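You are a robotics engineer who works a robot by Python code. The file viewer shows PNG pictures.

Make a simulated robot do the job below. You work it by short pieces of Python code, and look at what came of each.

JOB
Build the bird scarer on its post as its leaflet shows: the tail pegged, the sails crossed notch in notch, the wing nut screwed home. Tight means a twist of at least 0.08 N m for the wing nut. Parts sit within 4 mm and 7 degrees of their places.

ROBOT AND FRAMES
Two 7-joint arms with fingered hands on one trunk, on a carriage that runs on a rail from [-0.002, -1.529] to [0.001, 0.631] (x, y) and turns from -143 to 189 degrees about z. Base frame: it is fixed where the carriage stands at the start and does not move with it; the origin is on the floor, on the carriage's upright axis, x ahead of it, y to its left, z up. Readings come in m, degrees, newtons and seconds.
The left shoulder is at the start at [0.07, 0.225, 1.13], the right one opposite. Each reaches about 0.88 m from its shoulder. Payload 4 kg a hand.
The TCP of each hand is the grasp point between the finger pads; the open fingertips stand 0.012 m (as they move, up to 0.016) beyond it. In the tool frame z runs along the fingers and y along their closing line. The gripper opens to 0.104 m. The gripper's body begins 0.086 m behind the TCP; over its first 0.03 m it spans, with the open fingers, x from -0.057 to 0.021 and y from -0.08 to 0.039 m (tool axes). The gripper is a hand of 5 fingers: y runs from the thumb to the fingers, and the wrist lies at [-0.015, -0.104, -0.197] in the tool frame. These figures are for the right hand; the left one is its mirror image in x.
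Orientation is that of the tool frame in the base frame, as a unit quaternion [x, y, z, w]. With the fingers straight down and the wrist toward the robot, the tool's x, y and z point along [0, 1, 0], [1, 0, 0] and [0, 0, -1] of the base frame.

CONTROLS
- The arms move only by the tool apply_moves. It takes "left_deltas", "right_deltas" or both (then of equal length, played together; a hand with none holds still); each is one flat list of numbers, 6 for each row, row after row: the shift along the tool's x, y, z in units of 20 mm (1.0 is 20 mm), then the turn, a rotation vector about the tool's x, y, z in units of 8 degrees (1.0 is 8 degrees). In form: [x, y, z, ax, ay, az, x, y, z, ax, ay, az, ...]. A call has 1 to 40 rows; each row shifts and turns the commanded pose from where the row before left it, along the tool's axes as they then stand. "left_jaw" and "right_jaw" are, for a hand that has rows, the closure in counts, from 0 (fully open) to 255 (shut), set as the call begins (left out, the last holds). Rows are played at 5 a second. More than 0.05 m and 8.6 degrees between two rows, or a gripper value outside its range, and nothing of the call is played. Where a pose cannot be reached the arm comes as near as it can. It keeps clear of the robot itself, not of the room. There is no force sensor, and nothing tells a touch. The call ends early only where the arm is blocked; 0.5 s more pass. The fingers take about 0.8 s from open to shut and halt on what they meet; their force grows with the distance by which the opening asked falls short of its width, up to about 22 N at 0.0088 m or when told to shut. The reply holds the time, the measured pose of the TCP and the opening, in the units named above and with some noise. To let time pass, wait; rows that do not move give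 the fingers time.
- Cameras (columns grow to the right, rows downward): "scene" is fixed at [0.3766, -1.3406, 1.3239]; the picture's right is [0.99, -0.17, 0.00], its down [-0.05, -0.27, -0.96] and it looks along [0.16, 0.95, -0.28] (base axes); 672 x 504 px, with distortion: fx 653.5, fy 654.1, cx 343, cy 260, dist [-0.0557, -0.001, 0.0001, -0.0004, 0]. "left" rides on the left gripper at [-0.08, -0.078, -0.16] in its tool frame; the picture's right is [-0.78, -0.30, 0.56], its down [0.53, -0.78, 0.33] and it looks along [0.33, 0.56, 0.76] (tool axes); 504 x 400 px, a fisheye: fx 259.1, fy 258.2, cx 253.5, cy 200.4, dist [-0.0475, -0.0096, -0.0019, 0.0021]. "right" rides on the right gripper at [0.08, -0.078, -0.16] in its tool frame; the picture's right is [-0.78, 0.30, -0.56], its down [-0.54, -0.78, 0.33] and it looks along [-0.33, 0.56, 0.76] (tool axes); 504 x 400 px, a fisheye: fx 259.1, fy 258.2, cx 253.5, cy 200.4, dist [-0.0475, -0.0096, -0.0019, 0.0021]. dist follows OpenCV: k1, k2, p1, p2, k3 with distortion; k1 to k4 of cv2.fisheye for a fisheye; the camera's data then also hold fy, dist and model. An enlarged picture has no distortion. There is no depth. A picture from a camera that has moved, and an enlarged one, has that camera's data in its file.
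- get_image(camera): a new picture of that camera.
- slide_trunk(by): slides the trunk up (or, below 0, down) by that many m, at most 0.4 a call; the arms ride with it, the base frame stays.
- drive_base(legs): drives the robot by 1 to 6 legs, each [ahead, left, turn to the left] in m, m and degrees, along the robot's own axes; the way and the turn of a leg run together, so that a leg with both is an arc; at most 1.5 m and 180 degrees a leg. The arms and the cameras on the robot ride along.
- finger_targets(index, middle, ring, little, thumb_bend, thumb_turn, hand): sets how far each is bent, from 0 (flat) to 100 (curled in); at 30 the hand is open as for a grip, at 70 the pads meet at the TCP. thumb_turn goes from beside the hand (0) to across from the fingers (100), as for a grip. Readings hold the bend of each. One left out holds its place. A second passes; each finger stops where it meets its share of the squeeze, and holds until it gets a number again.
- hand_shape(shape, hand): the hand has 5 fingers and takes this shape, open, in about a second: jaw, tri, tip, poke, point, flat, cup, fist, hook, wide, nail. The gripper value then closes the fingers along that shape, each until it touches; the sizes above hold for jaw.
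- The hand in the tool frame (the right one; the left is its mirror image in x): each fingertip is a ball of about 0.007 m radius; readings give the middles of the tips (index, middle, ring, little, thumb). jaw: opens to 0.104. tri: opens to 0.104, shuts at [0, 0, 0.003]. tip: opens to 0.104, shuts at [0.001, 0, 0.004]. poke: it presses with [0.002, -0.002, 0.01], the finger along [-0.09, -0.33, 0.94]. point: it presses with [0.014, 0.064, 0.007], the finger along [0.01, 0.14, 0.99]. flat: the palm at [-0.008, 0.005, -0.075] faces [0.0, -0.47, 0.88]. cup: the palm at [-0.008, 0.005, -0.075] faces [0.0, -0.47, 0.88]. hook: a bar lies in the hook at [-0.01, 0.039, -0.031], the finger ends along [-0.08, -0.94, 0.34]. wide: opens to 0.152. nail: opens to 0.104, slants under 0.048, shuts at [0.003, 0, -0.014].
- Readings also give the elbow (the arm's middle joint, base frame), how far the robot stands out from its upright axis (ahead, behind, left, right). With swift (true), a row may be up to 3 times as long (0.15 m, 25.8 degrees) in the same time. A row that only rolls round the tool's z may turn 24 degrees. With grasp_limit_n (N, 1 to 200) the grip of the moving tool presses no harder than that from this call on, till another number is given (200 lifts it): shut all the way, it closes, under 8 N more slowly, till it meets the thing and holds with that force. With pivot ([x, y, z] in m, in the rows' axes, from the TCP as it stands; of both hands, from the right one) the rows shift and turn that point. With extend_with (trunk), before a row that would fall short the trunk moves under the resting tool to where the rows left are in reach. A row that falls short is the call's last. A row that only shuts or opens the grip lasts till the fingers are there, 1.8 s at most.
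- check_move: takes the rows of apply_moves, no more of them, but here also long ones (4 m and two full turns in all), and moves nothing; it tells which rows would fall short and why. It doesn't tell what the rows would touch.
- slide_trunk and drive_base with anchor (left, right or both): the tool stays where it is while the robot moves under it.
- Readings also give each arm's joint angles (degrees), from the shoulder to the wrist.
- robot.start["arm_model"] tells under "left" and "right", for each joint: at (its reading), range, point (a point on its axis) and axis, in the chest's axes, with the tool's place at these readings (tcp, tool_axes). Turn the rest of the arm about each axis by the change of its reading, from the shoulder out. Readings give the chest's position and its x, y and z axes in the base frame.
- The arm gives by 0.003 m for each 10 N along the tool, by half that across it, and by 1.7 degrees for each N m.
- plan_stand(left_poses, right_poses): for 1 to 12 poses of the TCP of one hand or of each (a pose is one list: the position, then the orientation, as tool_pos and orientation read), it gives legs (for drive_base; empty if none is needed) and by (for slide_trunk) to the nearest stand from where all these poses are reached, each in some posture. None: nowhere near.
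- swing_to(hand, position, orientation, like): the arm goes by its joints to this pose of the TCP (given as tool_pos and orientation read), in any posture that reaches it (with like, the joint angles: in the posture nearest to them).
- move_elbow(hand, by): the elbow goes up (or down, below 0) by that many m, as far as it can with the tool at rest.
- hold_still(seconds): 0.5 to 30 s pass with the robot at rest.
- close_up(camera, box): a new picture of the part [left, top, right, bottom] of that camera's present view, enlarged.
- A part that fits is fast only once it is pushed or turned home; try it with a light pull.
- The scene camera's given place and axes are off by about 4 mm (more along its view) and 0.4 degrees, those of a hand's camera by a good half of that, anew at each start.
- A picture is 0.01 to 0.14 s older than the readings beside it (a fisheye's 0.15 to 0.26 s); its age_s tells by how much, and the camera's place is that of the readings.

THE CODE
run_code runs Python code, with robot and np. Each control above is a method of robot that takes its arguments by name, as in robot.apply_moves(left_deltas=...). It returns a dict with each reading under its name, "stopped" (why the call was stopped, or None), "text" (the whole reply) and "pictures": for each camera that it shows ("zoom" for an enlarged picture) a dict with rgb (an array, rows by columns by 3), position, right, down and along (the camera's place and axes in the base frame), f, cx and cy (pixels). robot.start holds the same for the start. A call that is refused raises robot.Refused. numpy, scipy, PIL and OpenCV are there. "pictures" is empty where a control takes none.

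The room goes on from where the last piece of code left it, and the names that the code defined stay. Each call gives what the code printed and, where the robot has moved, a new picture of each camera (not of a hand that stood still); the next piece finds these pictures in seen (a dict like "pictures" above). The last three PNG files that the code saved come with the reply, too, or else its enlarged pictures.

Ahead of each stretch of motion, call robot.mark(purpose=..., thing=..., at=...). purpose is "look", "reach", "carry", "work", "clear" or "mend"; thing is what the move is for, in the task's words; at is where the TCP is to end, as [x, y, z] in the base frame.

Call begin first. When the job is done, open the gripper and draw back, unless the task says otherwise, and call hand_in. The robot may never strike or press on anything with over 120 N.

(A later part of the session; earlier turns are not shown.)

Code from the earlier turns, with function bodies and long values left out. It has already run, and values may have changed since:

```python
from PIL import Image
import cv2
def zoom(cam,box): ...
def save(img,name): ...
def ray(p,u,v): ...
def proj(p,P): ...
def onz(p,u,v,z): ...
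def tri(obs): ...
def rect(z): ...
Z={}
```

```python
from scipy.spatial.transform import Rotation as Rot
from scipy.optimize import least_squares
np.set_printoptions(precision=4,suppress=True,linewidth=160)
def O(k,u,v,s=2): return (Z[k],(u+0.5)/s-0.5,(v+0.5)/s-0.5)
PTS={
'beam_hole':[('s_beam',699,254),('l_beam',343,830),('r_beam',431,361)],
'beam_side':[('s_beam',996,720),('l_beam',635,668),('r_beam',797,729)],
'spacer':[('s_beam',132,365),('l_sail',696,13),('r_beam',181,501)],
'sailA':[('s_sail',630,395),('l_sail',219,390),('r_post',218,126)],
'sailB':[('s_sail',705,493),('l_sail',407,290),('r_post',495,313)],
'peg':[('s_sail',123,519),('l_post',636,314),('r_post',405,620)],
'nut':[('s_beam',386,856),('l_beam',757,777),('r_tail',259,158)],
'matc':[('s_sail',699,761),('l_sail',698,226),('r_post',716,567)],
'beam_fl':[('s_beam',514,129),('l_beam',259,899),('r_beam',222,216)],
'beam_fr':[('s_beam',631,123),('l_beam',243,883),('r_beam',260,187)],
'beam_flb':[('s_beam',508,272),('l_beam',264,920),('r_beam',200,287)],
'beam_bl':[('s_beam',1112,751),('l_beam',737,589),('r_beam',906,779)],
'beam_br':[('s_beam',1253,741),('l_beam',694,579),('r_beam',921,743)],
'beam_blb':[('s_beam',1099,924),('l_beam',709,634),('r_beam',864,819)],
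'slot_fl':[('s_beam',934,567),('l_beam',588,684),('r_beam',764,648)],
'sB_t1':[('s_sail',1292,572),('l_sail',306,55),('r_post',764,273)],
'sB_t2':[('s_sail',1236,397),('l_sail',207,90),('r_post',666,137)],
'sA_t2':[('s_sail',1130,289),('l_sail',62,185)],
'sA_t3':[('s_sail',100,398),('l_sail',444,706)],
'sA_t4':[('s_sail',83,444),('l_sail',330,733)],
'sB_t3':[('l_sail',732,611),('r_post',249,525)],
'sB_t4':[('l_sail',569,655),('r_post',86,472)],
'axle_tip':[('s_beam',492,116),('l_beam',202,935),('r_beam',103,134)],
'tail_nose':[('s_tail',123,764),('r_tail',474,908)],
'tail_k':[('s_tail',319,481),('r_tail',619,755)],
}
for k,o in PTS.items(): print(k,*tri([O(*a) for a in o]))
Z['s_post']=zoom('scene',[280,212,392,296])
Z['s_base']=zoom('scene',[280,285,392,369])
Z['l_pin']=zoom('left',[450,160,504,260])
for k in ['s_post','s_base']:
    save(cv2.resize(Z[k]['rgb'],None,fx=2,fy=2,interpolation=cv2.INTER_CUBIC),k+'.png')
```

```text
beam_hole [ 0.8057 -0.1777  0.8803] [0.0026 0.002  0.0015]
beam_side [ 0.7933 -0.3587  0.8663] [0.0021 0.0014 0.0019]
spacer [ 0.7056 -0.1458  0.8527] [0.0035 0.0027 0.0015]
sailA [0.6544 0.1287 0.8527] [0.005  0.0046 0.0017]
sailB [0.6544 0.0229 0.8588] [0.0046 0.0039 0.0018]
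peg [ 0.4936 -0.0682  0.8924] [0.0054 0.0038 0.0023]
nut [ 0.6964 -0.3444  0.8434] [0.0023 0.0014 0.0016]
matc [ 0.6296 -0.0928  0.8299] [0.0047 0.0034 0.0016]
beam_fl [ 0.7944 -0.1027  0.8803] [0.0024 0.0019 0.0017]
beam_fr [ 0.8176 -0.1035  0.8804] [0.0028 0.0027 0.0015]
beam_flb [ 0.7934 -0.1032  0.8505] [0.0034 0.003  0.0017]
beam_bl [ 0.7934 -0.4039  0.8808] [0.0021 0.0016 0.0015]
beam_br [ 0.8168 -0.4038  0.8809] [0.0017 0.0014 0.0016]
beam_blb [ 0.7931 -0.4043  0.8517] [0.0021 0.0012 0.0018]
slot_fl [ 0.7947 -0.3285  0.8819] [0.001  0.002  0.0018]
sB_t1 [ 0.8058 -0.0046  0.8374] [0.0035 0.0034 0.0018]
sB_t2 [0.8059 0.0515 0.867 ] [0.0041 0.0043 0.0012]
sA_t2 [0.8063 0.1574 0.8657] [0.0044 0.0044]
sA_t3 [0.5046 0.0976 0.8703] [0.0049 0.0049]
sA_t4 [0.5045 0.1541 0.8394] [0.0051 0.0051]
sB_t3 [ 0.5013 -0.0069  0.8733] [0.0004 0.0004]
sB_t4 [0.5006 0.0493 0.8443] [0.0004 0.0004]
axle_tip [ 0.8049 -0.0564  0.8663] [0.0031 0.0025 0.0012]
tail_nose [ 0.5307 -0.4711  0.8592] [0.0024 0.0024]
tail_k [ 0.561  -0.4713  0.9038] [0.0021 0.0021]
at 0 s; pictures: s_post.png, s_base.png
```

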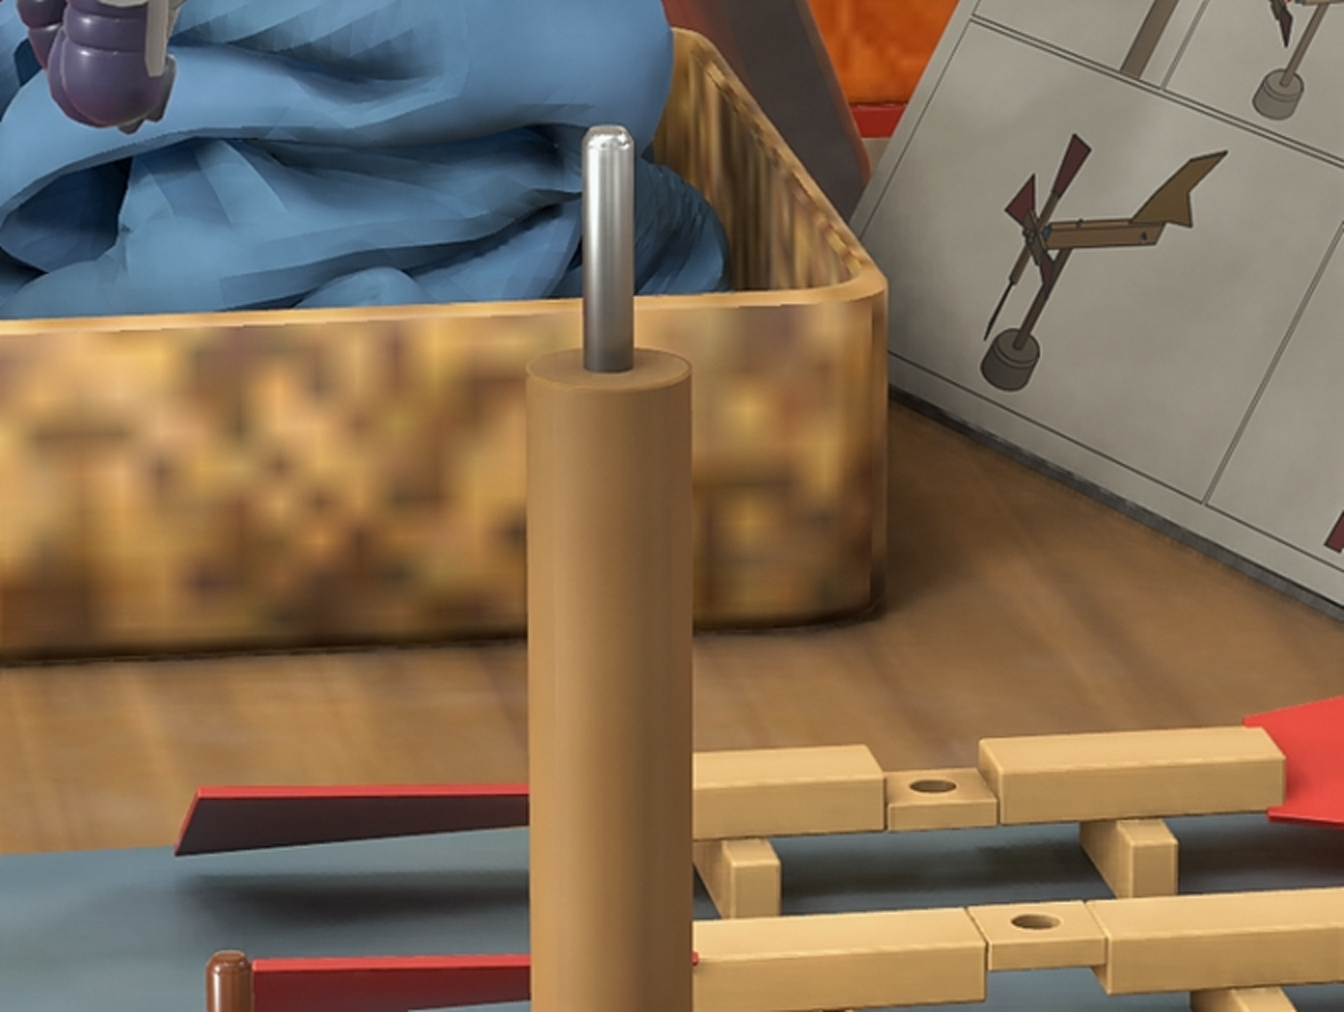

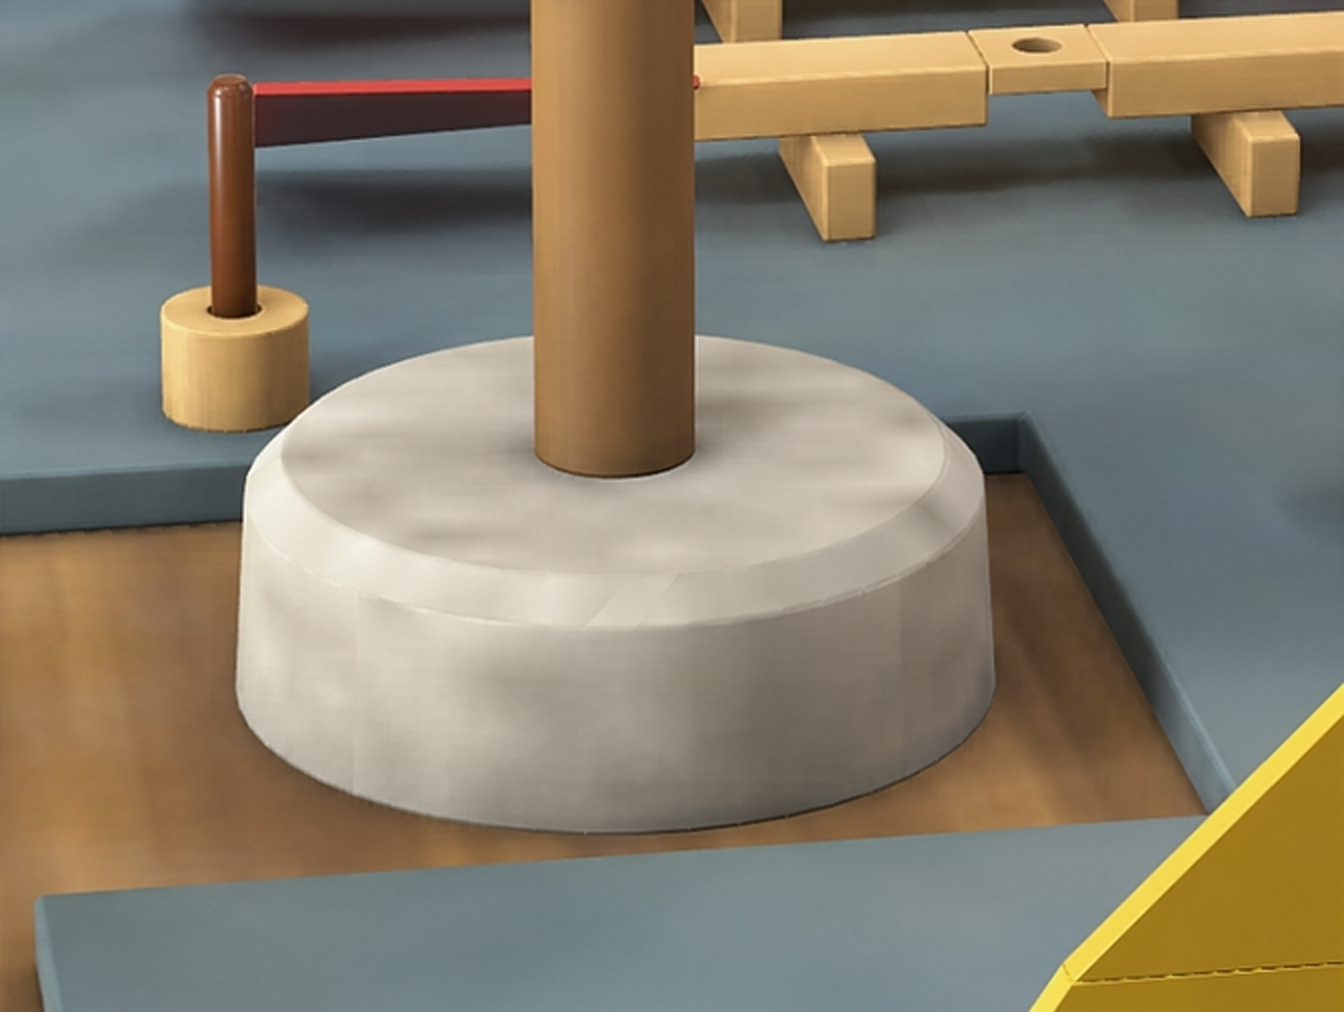

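```python
import copy
for k in Z: Z[k]['cam']={'s':'scene','l':'left','r':'right'}[k[0]]; Z[k]['st']=Z[k]['cam']+'0'
CAL={'scene':np.zeros(6),'left':np.zeros(6),'right':np.zeros(6)}
STC={}
def axes(p):
    M=np.array([p['right'],p['down'],p['along']]).T
    U,_,Vt=np.linalg.svd(M);return U@Vt
def cor(p,cal=None,stc=None):
    cal=CAL if cal is None else cal; stc=STC if stc is None else stc
    c=cal[p['cam']]+stc.get(p.get('st'),np.zeros(6)); M=axes(p)
    q=dict(p); M2=M@Rot.from_rotvec(c[3:]).as_matrix()
    q['position']=p['position']+M@c[:3]; q['right'],q['down'],q['along']=M2.T
    return q
def OC(k,u,v,s=None):
    s=Z[k].get('s',2) if s is None else s
    return (cor(Z[k]),(u+0.5)/s-0.5,(v+0.5)/s-0.5)
PTS.update({'pin_top':[('s_post',608,131),('r_beam',105,288)],
 'post_top':[('s_post',609,368),('r_beam',65,440)],
})
LEVEL=[['beam_hole','beam_fl','beam_fr','beam_bl','beam_br'],['sB_t1','sB_t4','sA_t4'],['sB_t2','sB_t3','sA_t2','sA_t3'],['beam_flb','beam_blb']]
VERT=[('pin_top','post_top'),('beam_fl','beam_flb'),('beam_bl','beam_blb')]
EXTRA=[]
def bundle(verbose=True):
    global CAL,STC,X
    names=list(PTS); sts=sorted({Z[a[0]]['st'] for o in PTS.values() for a in o if Z[a[0]]['cam']!='scene'})
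    X0=np.array([tri([OC(*a) for a in PTS[n]])[0] for n in names])
    cams=['scene','left','right']
    def unpack(x):
        cal={c:x[6*i:6*i+6] for i,c in enumerate(cams)}
        stc={s:x[18+6*i:24+6*i] for i,s in enumerate(sts)}
        return cal,stc,dict(zip(names,x[18+6*len(sts):].reshape(-1,3)))
    used={a[0] for o in PTS.values() for a in o}
    def res(x,rep=False):
        cal,stc,P=unpack(x); r=[]
        C={k:cor(Z[k],cal,stc) for k in used}
        for n in names:
            for k,u,v in PTS[n]:
                s=Z[k].get('s',2); e=(proj(C[k],P[n])[0]+0.5)*s-0.5-np.array([u,v])
                r+=list(e/1.5)
                if rep and np.hypot(*e)>3: print('  res',n,k,e.round(1))
        r+=list(cal['scene']/np.array([.004,.004,.008,.005,.005,.005]))
        for c in cams[1:]: r+=list(cal[c]/np.array([.002,.002,.003,.003,.003,.003]))
        for s in sts: r+=list(stc[s]/np.array([.0004]*3+[.001]*3))
        for g in LEVEL:
            zz=np.array([P[n][2] for n in g]); r+=list((zz-zz.mean())/0.0004)
        for a,b in VERT: r+=list((P[a]-P[b])[:2]/0.0003)
        for f in EXTRA: r+=list(f(cal,stc,P))
        return np.array(r)
    x0=np.concatenate([CAL[c] for c in cams]+[STC.get(s,np.zeros(6)) for s in sts]+[X0.ravel()])
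    s=least_squares(res,x0,x_scale=0.001,loss='soft_l1',f_scale=2)
    CAL,STC,X=unpack(s.x)
    if verbose:
        res(s.x,True); print('cost',s.cost)
        for c in cams: print(c,CAL[c][:3]*1000,np.degrees(CAL[c][3:]))
bundle()
for n in X: print(n,X[n])

AM=robot.start['arm_model']
def fk(side,q,full=False):
    m=AM[side]; T=np.eye(4); pts=[];axs=[]
    for i in range(7):
        p=np.array(m['point'][i]);a=np.array(m['axis'][i]);a=a/np.linalg.norm(a)
        pts.append(T[:3,:3]@p+T[:3,3]);axs.append(T[:3,:3]@a)
        R=Rot.from_rotvec(a*np.radians(q[i]-m['at'][i])).as_matrix()
        D=np.eye(4);D[:3,:3]=R;D[:3,3]=p-R@p;T=T@D
    P=T[:3,:3]@np.array(m['tcp'])+T[:3,3];R=T[:3,:3]@np.array(m['tool_axes']).T
    return (P,R,np.array(pts),np.array(axs)) if full else (P,R)
def ik(side,P,R,q0,chest=(0,0,1.13),it=60,center=0.02):
    rg=np.array(AM[side]['range']);q=np.array(q0,float);P=np.array(P)-np.array(chest)
    mid=rg.mean(1);half=(rg[:,1]-rg[:,0])/2
    for i in range(it):
        p,r,pts,axs=fk(side,q,True)
        e=np.concatenate([P-p,0.3*Rot.from_matrix(R@r.T).as_rotvec()])
        if np.linalg.norm(e)<2e-4 and i>8: break
        J=np.concatenate([np.cross(axs,p-pts).T,0.3*axs.T])
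        Ji=J.T@np.linalg.inv(J@J.T+1e-4*np.eye(6))
        n=np.linalg.norm(e); 
        if n>0.1:e*=0.1/n
        g=-((q-mid)/half)**5*center*10
        dq=Ji@e+(np.eye(7)-Ji@J)@g
        q=np.clip(q+np.degrees(dq),rg[:,0]+2,rg[:,1]-2)
    p,r,pts,axs=fk(side,q,True)
    return q,np.linalg.norm(P-p),np.degrees(np.linalg.norm(Rot.from_matrix(R@r.T).as_rotvec())),pts+np.array(chest)
for s in AM: print(fk(s,AM[s]['at'],True)[2])
```

```text
res slot_fl r_beam [-6.6  7.8]
cost 29.011680684943503
scene [-0.5842 -1.7856 -1.7599] [-0.0096 -0.3251 -0.0457]
left [ 0.2405 -0.2996  0.8574] [0.0581 0.0006 0.2071]
right [-0.2806  0.1252 -0.2045] [ 0.0183  0.0157 -0.1403]
beam_hole [ 0.8004 -0.1765  0.883 ]
beam_side [ 0.789  -0.3564  0.8684]
spacer [ 0.7012 -0.1448  0.8553]
sailA [0.6497 0.1274 0.8554]
sailB [0.65   0.0227 0.8613]
peg [ 0.4905 -0.0676  0.8933]
nut [ 0.6924 -0.3422  0.8453]
matc [ 0.6259 -0.0922  0.8323]
beam_fl [ 0.7884 -0.1022  0.8831]
beam_fr [ 0.812  -0.1027  0.8832]
beam_flb [ 0.7883 -0.1023  0.8534]
beam_bl [ 0.7893 -0.4015  0.8829]
beam_br [ 0.8125 -0.4013  0.8829]
beam_blb [ 0.7892 -0.4016  0.8536]
slot_fl [ 0.7894 -0.3262  0.8829]
sB_t1 [ 0.8    -0.0049  0.8406]
sB_t2 [0.7998 0.0501 0.8709]
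sA_t2 [0.7993 0.1549 0.8708]
sA_t3 [0.5004 0.0991 0.8709]
sA_t4 [0.5003 0.1554 0.8403]
sB_t3 [ 0.5013 -0.0061  0.8708]
sB_t4 [0.5006 0.0508 0.8406]
axle_tip [ 0.7987 -0.0566  0.8697]
tail_nose [ 0.527  -0.4697  0.8615]
tail_k [ 0.5571 -0.4695  0.9061]
pin_top [ 0.5427 -0.1698  1.0589]
post_top [ 0.5428 -0.1697  1.0214]
[[0.07   0.155  0.    ]
 [0.07   0.225  0.    ]
 [0.1609 0.2705 0.0084]
 [0.3801 0.3607 0.0377]
 [0.4358 0.2885 0.0884]
 [0.5166 0.1156 0.1929]
 [0.5497 0.1156 0.149 ]]
[[ 0.07   -0.155   0.    ]
 [ 0.07   -0.225   0.    ]
 [ 0.0623 -0.3247  0.0204]
 [ 0.0613 -0.5562  0.079 ]
 [ 0.1409 -0.5016  0.1183]
 [ 0.2896 -0.3553  0.1804]
 [ 0.3227 -0.3553  0.1365]]
at 0 s; pictures: none, as the robot has not moved
```

```python
from PIL import ImageDraw
NST=[0]
def onplane(o,n,P0):
    p,u,v=o; d=ray(p,u,v); n=np.array(n,float)
    return p['position']+d*((np.array(P0)-p['position'])@n)/(d@n)
CUR={c:dict(robot.start['pictures'][c],cam=c,st=c+'0') for c in ['scene','left','right']}
def look(cam,P,name,mag=6,out=900,half=None,up=(0,0,1),marks=None,sv=True):
    """enlarged, re-aimed picture about P; stored in Z[name] as a pinhole in own nominal axes"""
    base=CUR[cam]; W,H=(672,504) if cam=='scene' else (504,400)
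    c=proj(cor(base),P)[0]; w=W/mag/2; h=H/mag/2
    if cam!='scene': h=w
    l=int(np.clip(c[0]-w,0,W-2*w)); t=int(np.clip(c[1]-h,0,H-2*h))
    z=zoom(cam,[l,t,int(l+2*w),int(t+2*h)]); z['cam']=cam; z['st']=base['st']; z['s']=2
    Z[name]=z
    im=cv2.resize(z['rgb'],None,fx=2,fy=2,interpolation=cv2.INTER_CUBIC)
    z['im']=im
    if sv: show(name,marks)
    return z
def show(name,marks=None,lines=None,fn=None,crop=None):
    z=Z[name]; im=Image.fromarray(cv2.resize(z['rgb'],None,fx=2,fy=2,interpolation=cv2.INTER_CUBIC)); d=ImageDraw.Draw(im); c=cor(z)
    if marks is not None:
        for m in (proj(c,np.array(marks))+0.5)*2-0.5:
            d.ellipse([m[0]-2,m[1]-2,m[0]+2,m[1]+2],outline=(0,255,0))
    if lines is not None:
        for L in lines:
            d.line([tuple(m) for m in (proj(c,np.array(L))+0.5)*2-0.5],fill=(0,255,0),width=1)
    if crop: im=im.crop(crop)
    im.save(fn or name+'.png')
print('tail')
for n,(u,v) in dict(nose=(123,764),k=(319,481),top1=(645,153),top2=(1190,57),notch=(861,441),low=(1186,738),b=(790,711),tab_f=(224,756),tab_r=(595,727)).items():
    print(n,onplane(OC('s_tail',u,v),[0,1,0],[0,-0.4696,0]))
for n,(u,v) in dict(hold_bl=(233,952),hold_br=(611,918),h2=(663,905),h3=(744,897)).items(): print(n,onplane(OC('s_tail',u,v),[0,0,1],[0,0,0.8323]))
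print('slot')
for n,(u,v) in dict(a=(983,564),b=(1022,561),c=(1123,707),d=(1167,704)).items(): print(n,onplane(OC('s_beam',u,v),[0,0,1],[0,0,0.883]))
print('hole',[onplane(OC('s_beam',u,v),[0,0,1],[0,0,0.883]) for u,v in [(674,255),(725,254)]])
print('side',[onplane(OC('s_beam',u,v),[1,0,0],[0.789,0,0.883]) for u,v in [(995,691),(997,751)]])
print('spacer',[onplane(OC('s_beam',u,v),[0,1,0],X['spacer']) for u,v in [(59,385),(208,380),(104,366),(160,365),(112,369),(152,369),(59,462),(205,462)]])
print('peg',[onplane(OC('s_base',u,v),[0,1,0],X['peg']) for u,v in [(207,100),(253,100),(230,78),(234,310),(234,408),(162,350),(309,350)]])
print('pin',[onplane(OC('s_post',u,v),[0,1,0],X['pin_top']) for u,v in [(582,160),(634,160),(593,128),(624,128),(527,370),(692,370)]])
print('base',[onplane(OC('s_base',u,v),[0,1,0],X['pin_top']) for u,v in [(235,685),(996,685),(614,452)]])
print('sailB',[onplane(OC('s_sail',u,v),[0,0,1],X['sailB']) for u,v in [(687,493),(723,493),(656,483),(669,502),(740,478),(756,498),(976,491),(957,469)]])
look('right',X['nut'],'r_nut',mag=9)
look('left',X['nut'],'l_nut',mag=9)
look('scene',X['nut'],'s_nut',mag=12)
```

```text
tail
nose [ 0.5271 -0.4696  0.8614]
k [ 0.557  -0.4696  0.9061]
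top1 [ 0.6063 -0.4696  0.9561]
top2 [ 0.691  -0.4696  0.9661]
notch [ 0.6415 -0.4696  0.9064]
low [ 0.696  -0.4696  0.8516]
b [ 0.6317 -0.4696  0.8616]
tab_f [ 0.5427 -0.4696  0.8615]
tab_r [ 0.6008 -0.4696  0.8615]
hold_bl [ 0.5428 -0.4772  0.8323]
hold_br [ 0.6023 -0.4764  0.8323]
h2 [ 0.6112 -0.4738  0.8323]
h3 [ 0.6243 -0.4734  0.8323]
slot
a [ 0.7973 -0.3271  0.883 ]
b [ 0.8041 -0.3269  0.883 ]
c [ 0.7974 -0.3861  0.883 ]
d [ 0.8047 -0.3861  0.883 ]
hole [array([ 0.7957, -0.176 ,  0.883 ]), array([ 0.8053, -0.177 ,  0.883 ])]
side [array([ 0.789 , -0.3553,  0.8731]), array([ 0.789 , -0.3577,  0.8636])]
spacer [array([ 0.6871, -0.1448,  0.8522]), array([ 0.7161, -0.1448,  0.8514]), array([ 0.6957, -0.1448,  0.8555]), array([ 0.7066, -0.1448,  0.855 ]), array([ 0.6973, -0.1448,  0.8548]), array([ 0.7051, -0.1448,  0.8543]), array([ 0.6875, -0.1448,  0.8366]), array([ 0.716 , -0.1448,  0.8348])]
peg [array([ 0.4867, -0.0676,  0.8899]), array([ 0.4946, -0.0676,  0.8894]), array([ 0.4907, -0.0676,  0.8936]), array([ 0.4906, -0.0676,  0.8512]), array([ 0.4903, -0.0676,  0.8331]), array([ 0.478 , -0.0676,  0.8446]), array([ 0.5035, -0.0676,  0.843 ])]
pin [array([ 0.5387, -0.1698,  1.0547]), array([ 0.5468, -0.1698,  1.0543]), array([ 0.5404, -0.1698,  1.0597]), array([ 0.5453, -0.1698,  1.0595]), array([ 0.5298, -0.1698,  1.0215]), array([ 0.5558, -0.1698,  1.0204])]
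base [array([ 0.4803, -0.1698,  0.8249]), array([ 0.6057, -0.1698,  0.8162]), array([ 0.5425, -0.1698,  0.8612])]
sailB [array([0.6454, 0.0232, 0.8613]), array([0.6546, 0.0217, 0.8613]), array([0.639 , 0.0326, 0.8613]), array([0.6394, 0.0168, 0.8613]), array([0.6614, 0.0331, 0.8613]), array([0.6622, 0.0163, 0.8613]), array([0.7196, 0.0126, 0.8613]), array([0.7191, 0.0312, 0.8613])]
at 0 s; pictures: r_nut.png, l_nut.png, s_nut.png
```

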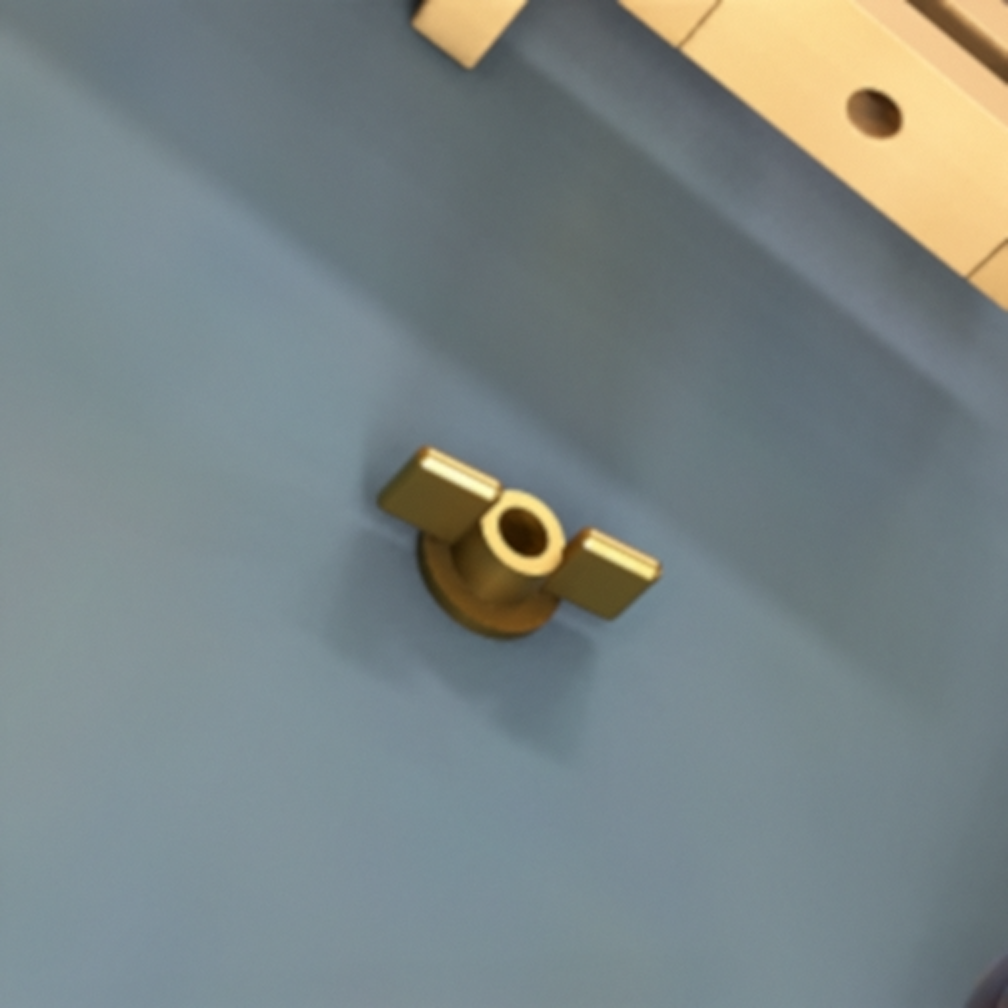

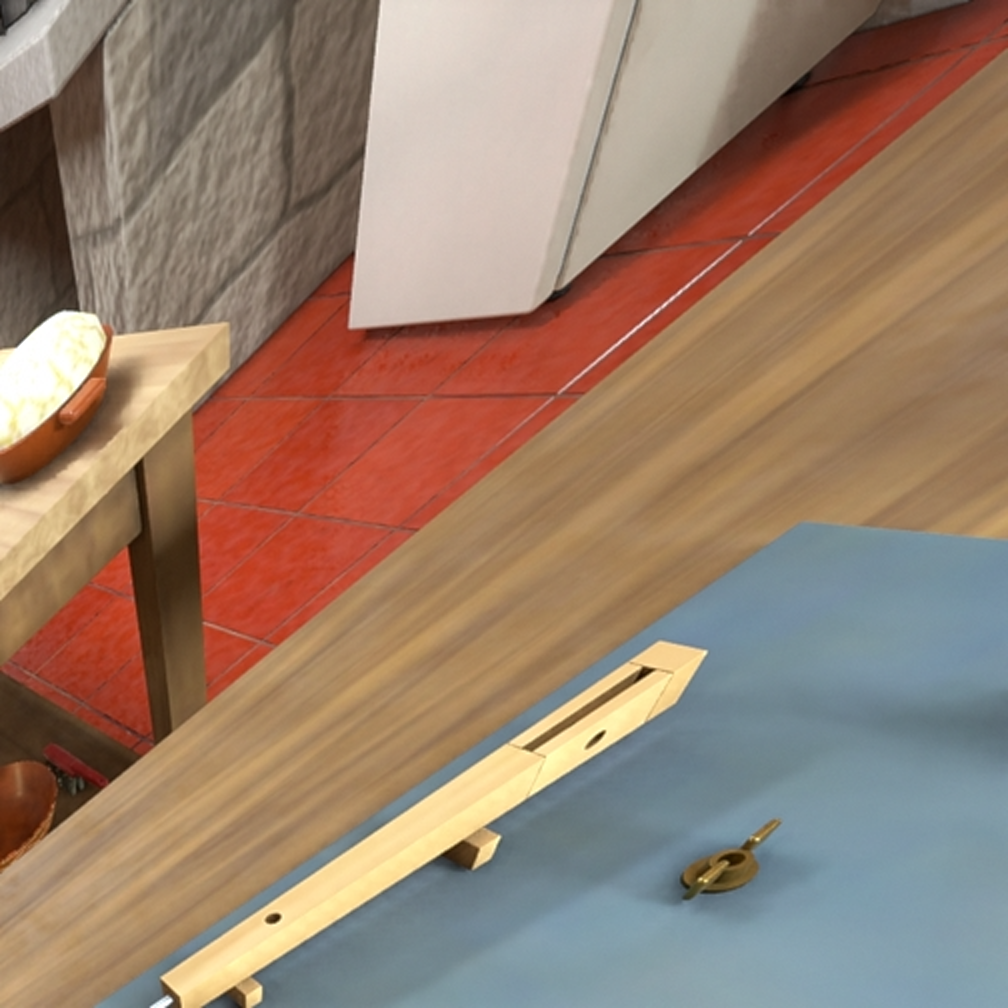

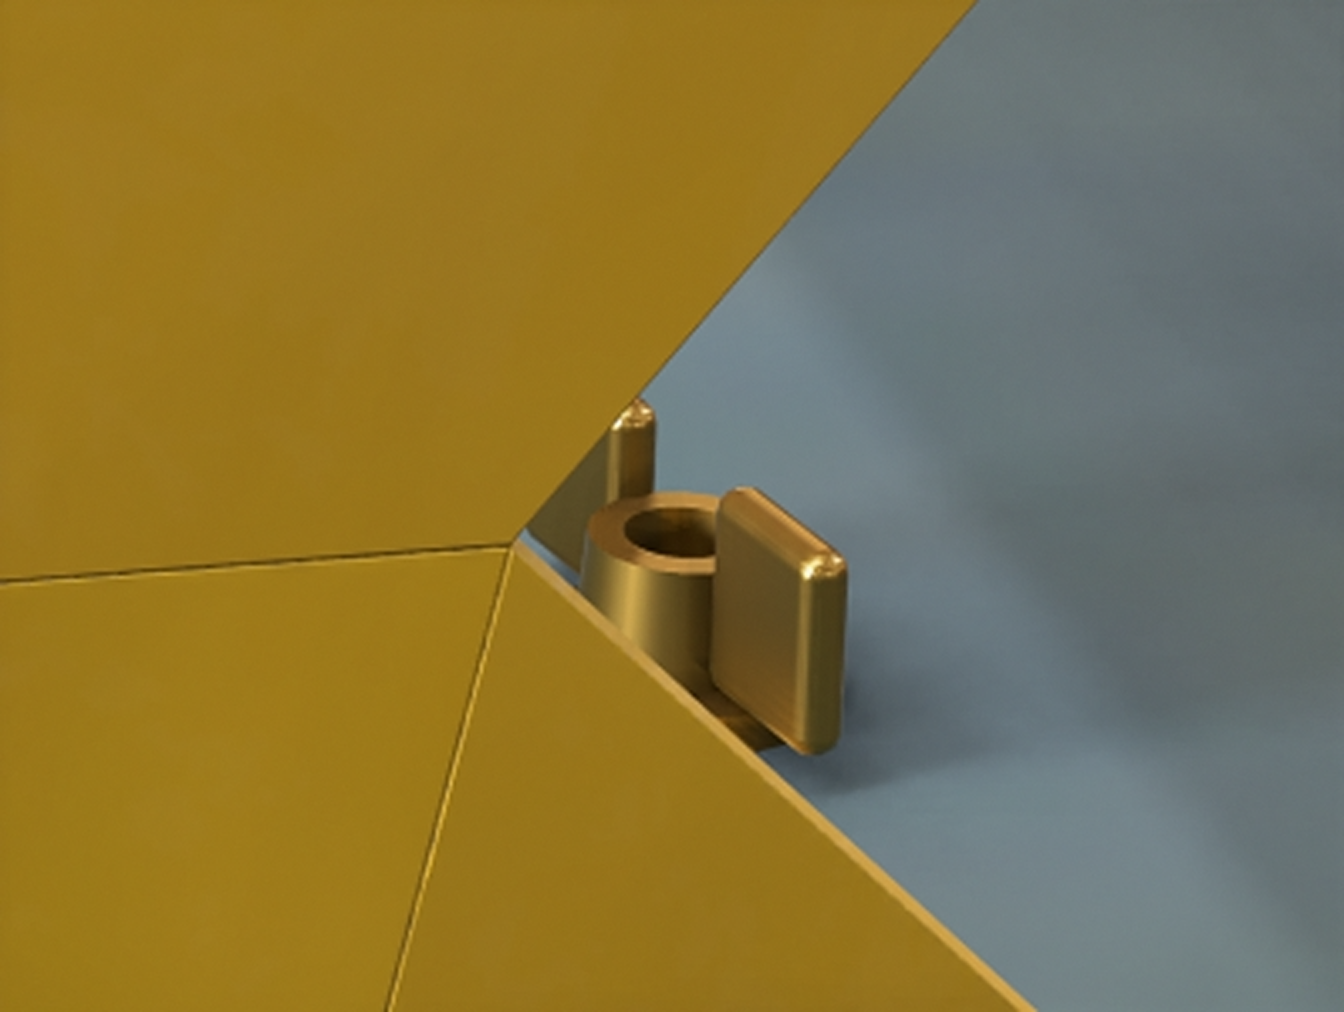

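```python
print('wing near top outer',tri([OC('s_nut',824,560),OC('r_nut',658,570)]))
print('wing near top inner',tri([OC('s_nut',741,493),OC('r_nut',591,533)]))
print('wing far top inner',tri([OC('s_nut',636,407),OC('r_nut',498,487)]))
print('hole',tri([OC('s_nut',676,531),OC('r_nut',523,532),OC('l_nut',725,862)]))
print('wing far outer',onplane(OC('r_nut',428,453),[0,0,1],[0,0,0.8500]))
print('wing near low',tri([OC('s_nut',818,750),OC('r_nut',610,617)]))
print([onplane(OC('s_nut',u,v),[0,1,0],X['nut']) for u,v in [(588,533),(624,531),(676,531),(581,590)]])
print([onplane(OC('r_nut',u,v),[0,0,1],[0,0,0.8345]) for u,v in [(419,545),(450,610),(500,632),(556,607)]])
def RM(z,y):
    z=np.array(z,float);z/=np.linalg.norm(z);y=np.array(y,float);y-=z*(y@z);y/=np.linalg.norm(y)
    return np.array([np.cross(y,z),y,z]).T
rng=np.random.default_rng(0)
def iks(side,P,R,chest,n=12):
    rg=np.array(AM[side]['range']);out=[]
    for i in range(n):
        q0=AM[side]['at'] if i==0 else rg[:,0]+(rg[:,1]-rg[:,0])*rng.uniform(.15,.85,7)
        q,e,a,pts=ik(side,P,R,q0,chest)
        if e<0.002 and a<1 and not any(np.abs(q-o[0]).max()<40 for o in out): out.append((q,pts))
    return out
def rep(side,P,R,chest,n=10,label=''):
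    o=iks(side,P,R,chest,n)
    print(label,side,'chest',chest, 'NONE' if not o else '')
    for q,pts in o: print('    ',q.round(0),'elb',pts[3].round(2))
import time
t=time.time()
rep('right',[0.8005,-0.25,0.868],RM([0,0,-1],[1,0,0]),(0,0,1.13),label='beam pick')
rep('right',[0.618,-0.17,1.036],RM([0,0,-1],[0,1,0]),(0,0,1.13),label='beam place')
rep('right',[0.6,-0.467,0.92],RM([0,0,-1],[0,1,0]),(0,0,1.13),label='tail pick')
rep('right',[0.75,-0.17,1.11],RM([0,0,-1],[0,1,0]),(0,0,1.13),label='tail place')
for y in ([0,0,1],[1,0,0],[-1,0,0],[0,0,-1]):
    rep('left',[0.723,-0.14,1.036],RM([0,-1,0],y),(0,0,1.13),label='peg place y=%s'%y)
for y in ([0,0,1],[0,1,0],[0,-1,0],[0,0,-1]):
    rep('left',[0.44,-0.17,1.036],RM([1,0,0],y),(0,0,1.13),label='nose y=%s'%y)
print(time.time()-t)
```

```text
wing near top outer (array([ 0.6972, -0.3621,  0.8516]), array([0.0001, 0.0001]))
wing near top inner (array([ 0.6948, -0.3504,  0.8518]), array([0.0001, 0.0001]))
wing far top inner (array([ 0.6914, -0.335 ,  0.8517]), array([0.0001, 0.0001]))
hole (array([ 0.6932, -0.3418,  0.8446]), array([0.0006, 0.0009, 0.0009]))
wing far outer [ 0.69   -0.3239  0.85  ]
wing near low (array([ 0.6972, -0.3623,  0.8367]), array([0.0003, 0.0003]))
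[array([ 0.686 , -0.3422,  0.8455]), array([ 0.6887, -0.3422,  0.8455]), array([ 0.6926, -0.3422,  0.8452]), array([ 0.6856, -0.3422,  0.841 ])]
[array([ 0.6878, -0.3318,  0.8345]), array([ 0.6811, -0.3405,  0.8345]), array([ 0.6834, -0.3488,  0.8345]), array([ 0.6939, -0.3546,  0.8345])]
beam pick right chest (0, 0, 1.13) 
     [  92.   23. -112.   42.   92.  -42.   25.] elb [ 0.39 -0.34  1.13]
     [ 74. -14.  61.  42. -46. -61. -26.] elb [ 0.39 -0.16  1.05]
     [ 92. -15. 112.  42. -87. -44. -35.] elb [ 0.4  -0.15  1.13]
     [  79.   23.  -74.   42. -118.   55. -159.] elb [ 0.38 -0.34  1.07]
     [ 69.  18. -42.  42.  38. -63.  13.] elb [ 0.38 -0.32  1.03]
beam place right chest (0, 0, 1.13) 
     [  78.   29.  -43.   66.   94. -101.  -53.] elb [ 0.37 -0.38  1.08]
     [ 98.  37. -86.  66. -56.  82. 121.] elb [ 0.35 -0.41  1.17]
     [120. -21. 128.  66.  85. 100.  57.] elb [ 0.36 -0.12  1.28]
tail pick right chest (0, 0, 1.13) 
     [  77.   45.  -51.   32.   96. -107. -100.] elb [ 0.32 -0.45  1.09]
     [  98.   46. -120.   32.  -31.   94.   71.] elb [ 0.32 -0.46  1.15]
     [ 94.  18. 107.  32.  98. 111.  45.] elb [ 0.39 -0.35  1.15]
tail place right chest (0, 0, 1.13) NONE
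peg place y=[0, 0, 1] left chest (0, 0, 1.13) NONE
peg place y=[1, 0, 0] left chest (0, 0, 1.13) 
     [ 58.   6. -48.  63.  90. -19.  44.] elb [0.36 0.24 0.96]
     [  52.   -1.  -33.   63. -102.   28. -138.] elb [0.35 0.21 0.94]
     [  79.   14.  -90.   63. -122.   -8.  -66.] elb [0.4  0.29 1.06]
     [ 76.  14. -85.  63.  38.   6. 129.] elb [0.4  0.29 1.05]
peg place y=[-1, 0, 0] left chest (0, 0, 1.13) NONE
peg place y=[0, 0, -1] left chest (0, 0, 1.13) 
     [ 85.  -9. -44.  16.  94. -78. 108.] elb [0.4  0.16 1.12]
     [ 85. -19.  34.  15.  16. -86. 102.] elb [0.4  0.13 1.12]
     [ 90.  -7. -86.  16. -43.  73. -75.] elb [0.41 0.16 1.13]
     [  98.  -10. -145.   16. -161.  -71.   97.] elb [0.4  0.15 1.16]
     [ 95. -20. 127.  14. 108.  81. -87.] elb [0.39 0.12 1.15]
nose y=[0, 0, 1] left chest (0, 0, 1.13) 
     [ 41.  -8. -90.  98. -86. -91.  74.] elb [0.29 0.16 0.88]
     [  10.  -14.  -67.   98.   65.   59. -100.] elb [0.13 0.12 0.81]
nose y=[0, 1, 0] left chest (0, 0, 1.13) NONE
nose y=[0, -1, 0] left chest (0, 0, 1.13) 
     [ 106.   -7. -115.  124.   -0.  -90.   31.] elb [0.39 0.16 1.22]
     [ 58.   2. -85. 124. -22. -80. -20.] elb [0.36 0.22 0.95]
nose y=[0, 0, -1] left chest (0, 0, 1.13) 
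     [ 120.  -21. -103.  102.   68.  -90.  -54.] elb [0.34 0.09 1.28]
     [ 113.  -19. -100.  102. -118.   97.  123.] elb [0.36 0.09 1.25]
1.768683671951294
at 0 s; pictures: none, as the robot has not moved
```

```python
def rollR(th,z=(1,0,0)):
    R0=RM(z,[0,0,1]); return R0@Rot.from_rotvec([0,0,np.radians(th)]).as_matrix()
def rollrange(side,P,chest,z=(1,0,0)):
    res=[]
    for th0 in (0,90,180,270):
        for q,pts in iks(side,P,rollR(th0,z),chest,6):
            lim=[]
            for sg in (-1,1):
                qq=q.copy();th=th0
                for i in range(50):
                    q2,e,a,p2=ik(side,P,rollR(th+sg*10,z),qq,chest,it=25)
                    rel=p2[3]-np.array(chest)
                    if e>0.002 or a>1 or np.abs(q2-qq).max()>35 or (rel[0]<0.19 and abs(rel[1])<0.21): break
                    qq=q2;th+=sg*10
                lim.append((th,qq.round(0)))
            res.append((lim[1][0]-lim[0][0],lim[0],lim[1]))
    res.sort(key=lambda r:-r[0]);return res
t=time.time()
for cy in (-0.17,0.0):
  for cz in (1.13,1.25):
    r_=rollrange('right',[0.42,-0.17,1.036],(0,cy,cz))
    print(cy,cz)
    for a in r_[:3]:print('   ',a)
print(time.time()-t)
# leaflet and basket corners
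sc=cor(CUR['scene'])
for n,(u,v) in dict(leaf_foot=(421,276),leaf_base=(480,266),basket1=(272,267),basket2=(354,263),tab_edge=(281,480),mat1=(298,446),mat2=(575,421)).items(): print(n,onz(sc,u,v,0.822))
```

```text
-0.17 1.13
    (90, (-50, array([ 14.,  27., -62., 142., -62., -44.,  13.])), (40, array([   8.,    1.,  -66.,  119., -108.,  -81.,  105.])))
    (70, (130, array([ 133.,  -19., -116.,  123.,  -94.,  101.,  105.])), (200, array([ 112.,   12., -102.,  142., -132.,   95.,  144.])))
    (70, (130, array([ 132.,  -19., -116.,  123.,   86., -102.,  -75.])), (200, array([ 119.,   10., -106.,  142.,   50.,  -89.,  -31.])))
-0.17 1.25
    (230, (180, array([  22.,    4.,  -68.,  132.,  -29., -113., -127.])), (410, array([   2.,    2.,  -65.,  103., -110.,  -91.,  133.])))
    (220, (-180, array([  15.,    1.,  -64.,  132.,  -35., -109., -134.])), (40, array([ -6.,   0., -57., 103.,  59.,  79., -49.])))
    (210, (180, array([  15.,    1.,  -64.,  132.,  -35., -108., -134.])), (390, array([ -8.,   2., -55., 104.,  55.,  73., -53.])))
0.0 1.13
    (80, (0, array([-21.,  25., -23., 142.,  69.,  35., -74.])), (80, array([ -8.,   2., -43., 142.,  90.,  76., -53.])))
    (0, (0, array([-31., -16.,  -3., 142., -46.,  20.,  35.])), (0, array([-31., -16.,  -3., 142., -46.,  20.,  35.])))
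0.0 1.25
    (220, (-90, array([  16.,   77.,  -67.,  142.,  105.,   36., -150.])), (130, array([-17.,  -0., -37., 140., 115.,  80., -12.])))
    (220, (-90, array([   4.,   75.,  -54.,  142.,  106.,   33., -152.])), (130, array([-17.,  -0., -37., 140., 115.,  80., -12.])))
    (220, (270, array([-28.,  52., -13., 142., -40.,  -8., -15.])), (490, array([-17.,  -0., -37., 140., 115.,  80., -12.])))
3.576580047607422
leaf_foot [0.8324 0.2153 0.822 ]
leaf_base [1.016 0.277 0.822]
basket1 [0.4573 0.3597 0.822 ]
basket2 [0.6828 0.3616 0.822 ]
tab_edge [ 0.4131 -0.6097  0.822 ]
mat1 [ 0.4426 -0.5327  0.822 ]
mat2 [ 0.8626 -0.5349  0.822 ]
at 0 s; pictures: none, as the robot has not moved
```

```python
z_=zoom('scene',[170,50,400,225]); save(cv2.resize(z_['rgb'],None,fx=2,fy=2,interpolation=cv2.INTER_CUBIC),'hands.png')
from scipy.spatial.transform import Slerp
def simpath(side,q,poses,chest,start,verbose=True):
    P0,R0=start
    for name,P,R in poses:
        P=np.array(P,float); n=int(max(np.linalg.norm(P-P0)/0.04,Rot.from_matrix(R0.T@R).magnitude()/np.radians(10)))+1
        sl=Slerp([0,1],Rot.from_matrix([R0,R])); worst=0
        for i in range(1,n+1):
            q,e,a,pts=ik(side,P0+(P-P0)*i/n,sl(i/n).as_matrix(),q,chest,it=25); worst=max(worst,e*1000+a)
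        if verbose: print('   %-12s'%name,q.round(0),'elb',pts[3].round(2),'BAD %.0f'%worst if worst>2 else '')
        P0,R0=P,R
    return q
sd=lambda a:np.sin(np.radians(a)); cd=lambda a:np.cos(np.radians(a))
DN=RM([0,0,-1],[1,0,0])
for cy in (0,-0.1):
    ch=(0,cy,1.13);print('cy',cy)
    simpath('right',AM['right']['at'],[('beampick',[0.8005,-0.2315,0.868],DN),('up',[0.76,-0.23,1.1],DN),('place',[0.598,-0.17,1.036],RM([0,0,-1],[0,1,0])),
      ('tailpick',[0.597,-0.467,0.91],RM([sd(35),0,-cd(35)],[0,1,0])),('tailup',[0.748,-0.17,1.15],RM([sd(35),0,-cd(35)],[0,1,0])),('tailplace',[0.748,-0.17,1.10],RM([sd(35),0,-cd(35)],[0,1,0])),
      ('nut',[0.693,-0.342,0.846],RM([0,0,-1],[cd(10),sd(10),0])),('mid',[0.45,-0.4,1.0],RM([1,0,-1],[1,0,1])),('nose',[0.40,-0.17,1.036],RM([1,0,0],[0,0,1]))],ch,(np.array([0.394,-0.34+cy,1.113]),DN))
    print()
    simpath('left',AM['left']['at'],[('pegpick',[0.49,-0.068,0.888],DN),('up',[0.52,-0.0,1.0],DN),('pegplace',[0.723,-0.146,1.036],RM([0,-1,0],[1,0,0])),
      ('spacer',[0.701,-0.145,0.845],RM([sd(25),0,-cd(25)],[0,-1,0])),('mid',[0.55,-0.0,0.95],RM([1,0,-0.5],[0,-1,0.3])),('nose',[0.40,-0.17,1.036],Rot.from_rotvec([-np.pi/2,0,0]).as_matrix()@RM([cd(25),0,sd(25)],[0,-1,0])),
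      ('sailA',[0.65,0.127,0.855],RM([0,0,-1],[0,-1,0])),('nose',[0.40,-0.17,1.036],RM([1,0,0],[0,0,1])),('sailB',[0.68,0.023,0.855],RM([0,0,-1],[0,-1,0])),('nose',[0.40,-0.17,1.066],RM([1,0,0],[0,-1,0])),
      ('hold',[0.6,-0.17,1.04],RM([0,0,-1],[0,-1,0]))],ch,(np.array([0.622,0.1+cy,1.125]),DN))
```

```text
cy 0
   beampick     [-64. 145.  44.  57. 103. -31.  37.] elb [ 0.33 -0.41  1.24] BAD 223
   up           [-62. 145.  62.  56. 102. -59.  28.] elb [ 0.33 -0.41  1.26] BAD 186
   place        [-64. 142.  65.  73. 145. -70. -67.] elb [ 0.33 -0.42  1.24] BAD 68
   tailpick     [ -64.  110.   44.   74.  156.  -52. -130.] elb [ 0.19 -0.54  1.17] 
   tailup       [-64. 145.  75.  54. 135. -59. -85.] elb [ 0.33 -0.4   1.25] BAD 62
   tailplace    [-64. 145.  70.  59. 138. -52. -86.] elb [ 0.33 -0.4   1.25] BAD 53
   nut          [-64. 140.  33.  75. 111. -20.  15.] elb [ 0.32 -0.43  1.23] BAD 55
   mid          [  8. 125. -49. 141. 132.  51. -27.] elb [ 0.06 -0.51  1.31] BAD 34
   nose         [ -3.  50. -50. 142.  80.  67. -83.] elb [ 0.07 -0.48  0.9 ] BAD 85

   pegpick      [  93.    9. -101.  107.   53.  -86.  103.] elb [0.41 0.26 1.14] 
   up           [106.  22. -96. 110.  67. -85.  91.] elb [0.38 0.33 1.22] 
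   pegplace     [ 62.   8. -57.  62.  99. -14.  43.] elb [0.37 0.26 0.98] 
   spacer       [ 72.  -6. -70.  43.  76. -50. -59.] elb [0.39 0.17 1.03] 
   mid          [ 49.  35. -66. 126.   3. -51.  -6.] elb [0.29 0.41 0.95] 
   nose         [  21.  -21.  -79.   82. -114.  -94.   63.] elb [0.19 0.08 0.84] BAD 26
   sailA        [ 72.  26. -66.  57. 101. -77. -66.] elb [0.37 0.36 1.04] 
   nose         [  14.  -11.  -76.  102. -110.  -68.   74.] elb [0.15 0.14 0.81] 
   sailB        [ 77.   9. -72.  38. 104. -74. -68.] elb [0.4  0.26 1.06] 
   nose         [ 69.  -3. -90. 129. -16. -92. -14.] elb [0.39 0.19 1.01] 
   hold         [ 92.  -8. -68.  44.  98. -78. -39.] elb [0.4  0.16 1.15] 
cy -0.1
   beampick     [-64. 145.  45.  62.  91. -34.  57.] elb [ 0.33 -0.51  1.24] BAD 278
   up           [-61. 145.  62.  61.  99. -59.  42.] elb [ 0.33 -0.51  1.26] BAD 248
   place        [-64. 145.  69.  74. 143. -64. -57.] elb [ 0.33 -0.5   1.25] BAD 154
   tailpick     [ -62.  112.   44.   90.  148.  -38. -116.] elb [ 0.2  -0.64  1.18] BAD 24
   tailup       [-64. 145.  74.  59. 131. -51. -73.] elb [ 0.33 -0.5   1.25] BAD 147
   tailplace    [-64. 145.  71.  63. 132. -45. -74.] elb [ 0.33 -0.5   1.25] BAD 138
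   nut          [-64. 145.  36.  81.  87. -23.  47.] elb [ 0.33 -0.51  1.24] BAD 102
   mid          [-30.  56.  22. 142.   5. -51.  55.] elb [-0.01 -0.61  0.96] BAD 104
   nose         [  -8.   21.  -51.  138. -110.  -49.   86.] elb [ 0.04 -0.43  0.81] BAD 156

   pegpick      [ 90.  28. -99. 120.  49. -86.  97.] elb [0.38 0.26 1.13] 
   up           [103.  40. -92. 119.  65. -84.  81.] elb [0.34 0.33 1.19] 
   pegplace     [ 56.  17. -45.  70. 102. -24.  37.] elb [0.35 0.21 0.96] 
   spacer       [ 66.   9. -61.  59.  72. -56. -60.] elb [0.38 0.16 1.  ] 
   mid          [ 35.  49. -48. 130.  17. -39. -19.] elb [0.21 0.37 0.95] 
   nose         [  13.  -10.  -73.  104. -118.  -84.   62.] elb [0.15 0.05 0.81] 
   sailA        [ 73.  34. -68.  53. 107. -82. -77.] elb [0.35 0.3  1.05] 
   nose         [-29. -21. -47. 119.   9.  30. -57.] elb [-0.07 -0.01  0.85] 
   sailB        [ 70.  17. -52.  42.  89. -84. -73.] elb [0.39 0.21 1.03] 
   nose         [ 45.  11. -75. 142. -21. -83. -37.] elb [0.31 0.17 0.9 ] BAD 23
   hold         [ 88.   8. -65.  62.  99. -81. -37.] elb [0.41 0.15 1.13] BAD 7
at 0 s; pictures: hands.png
```

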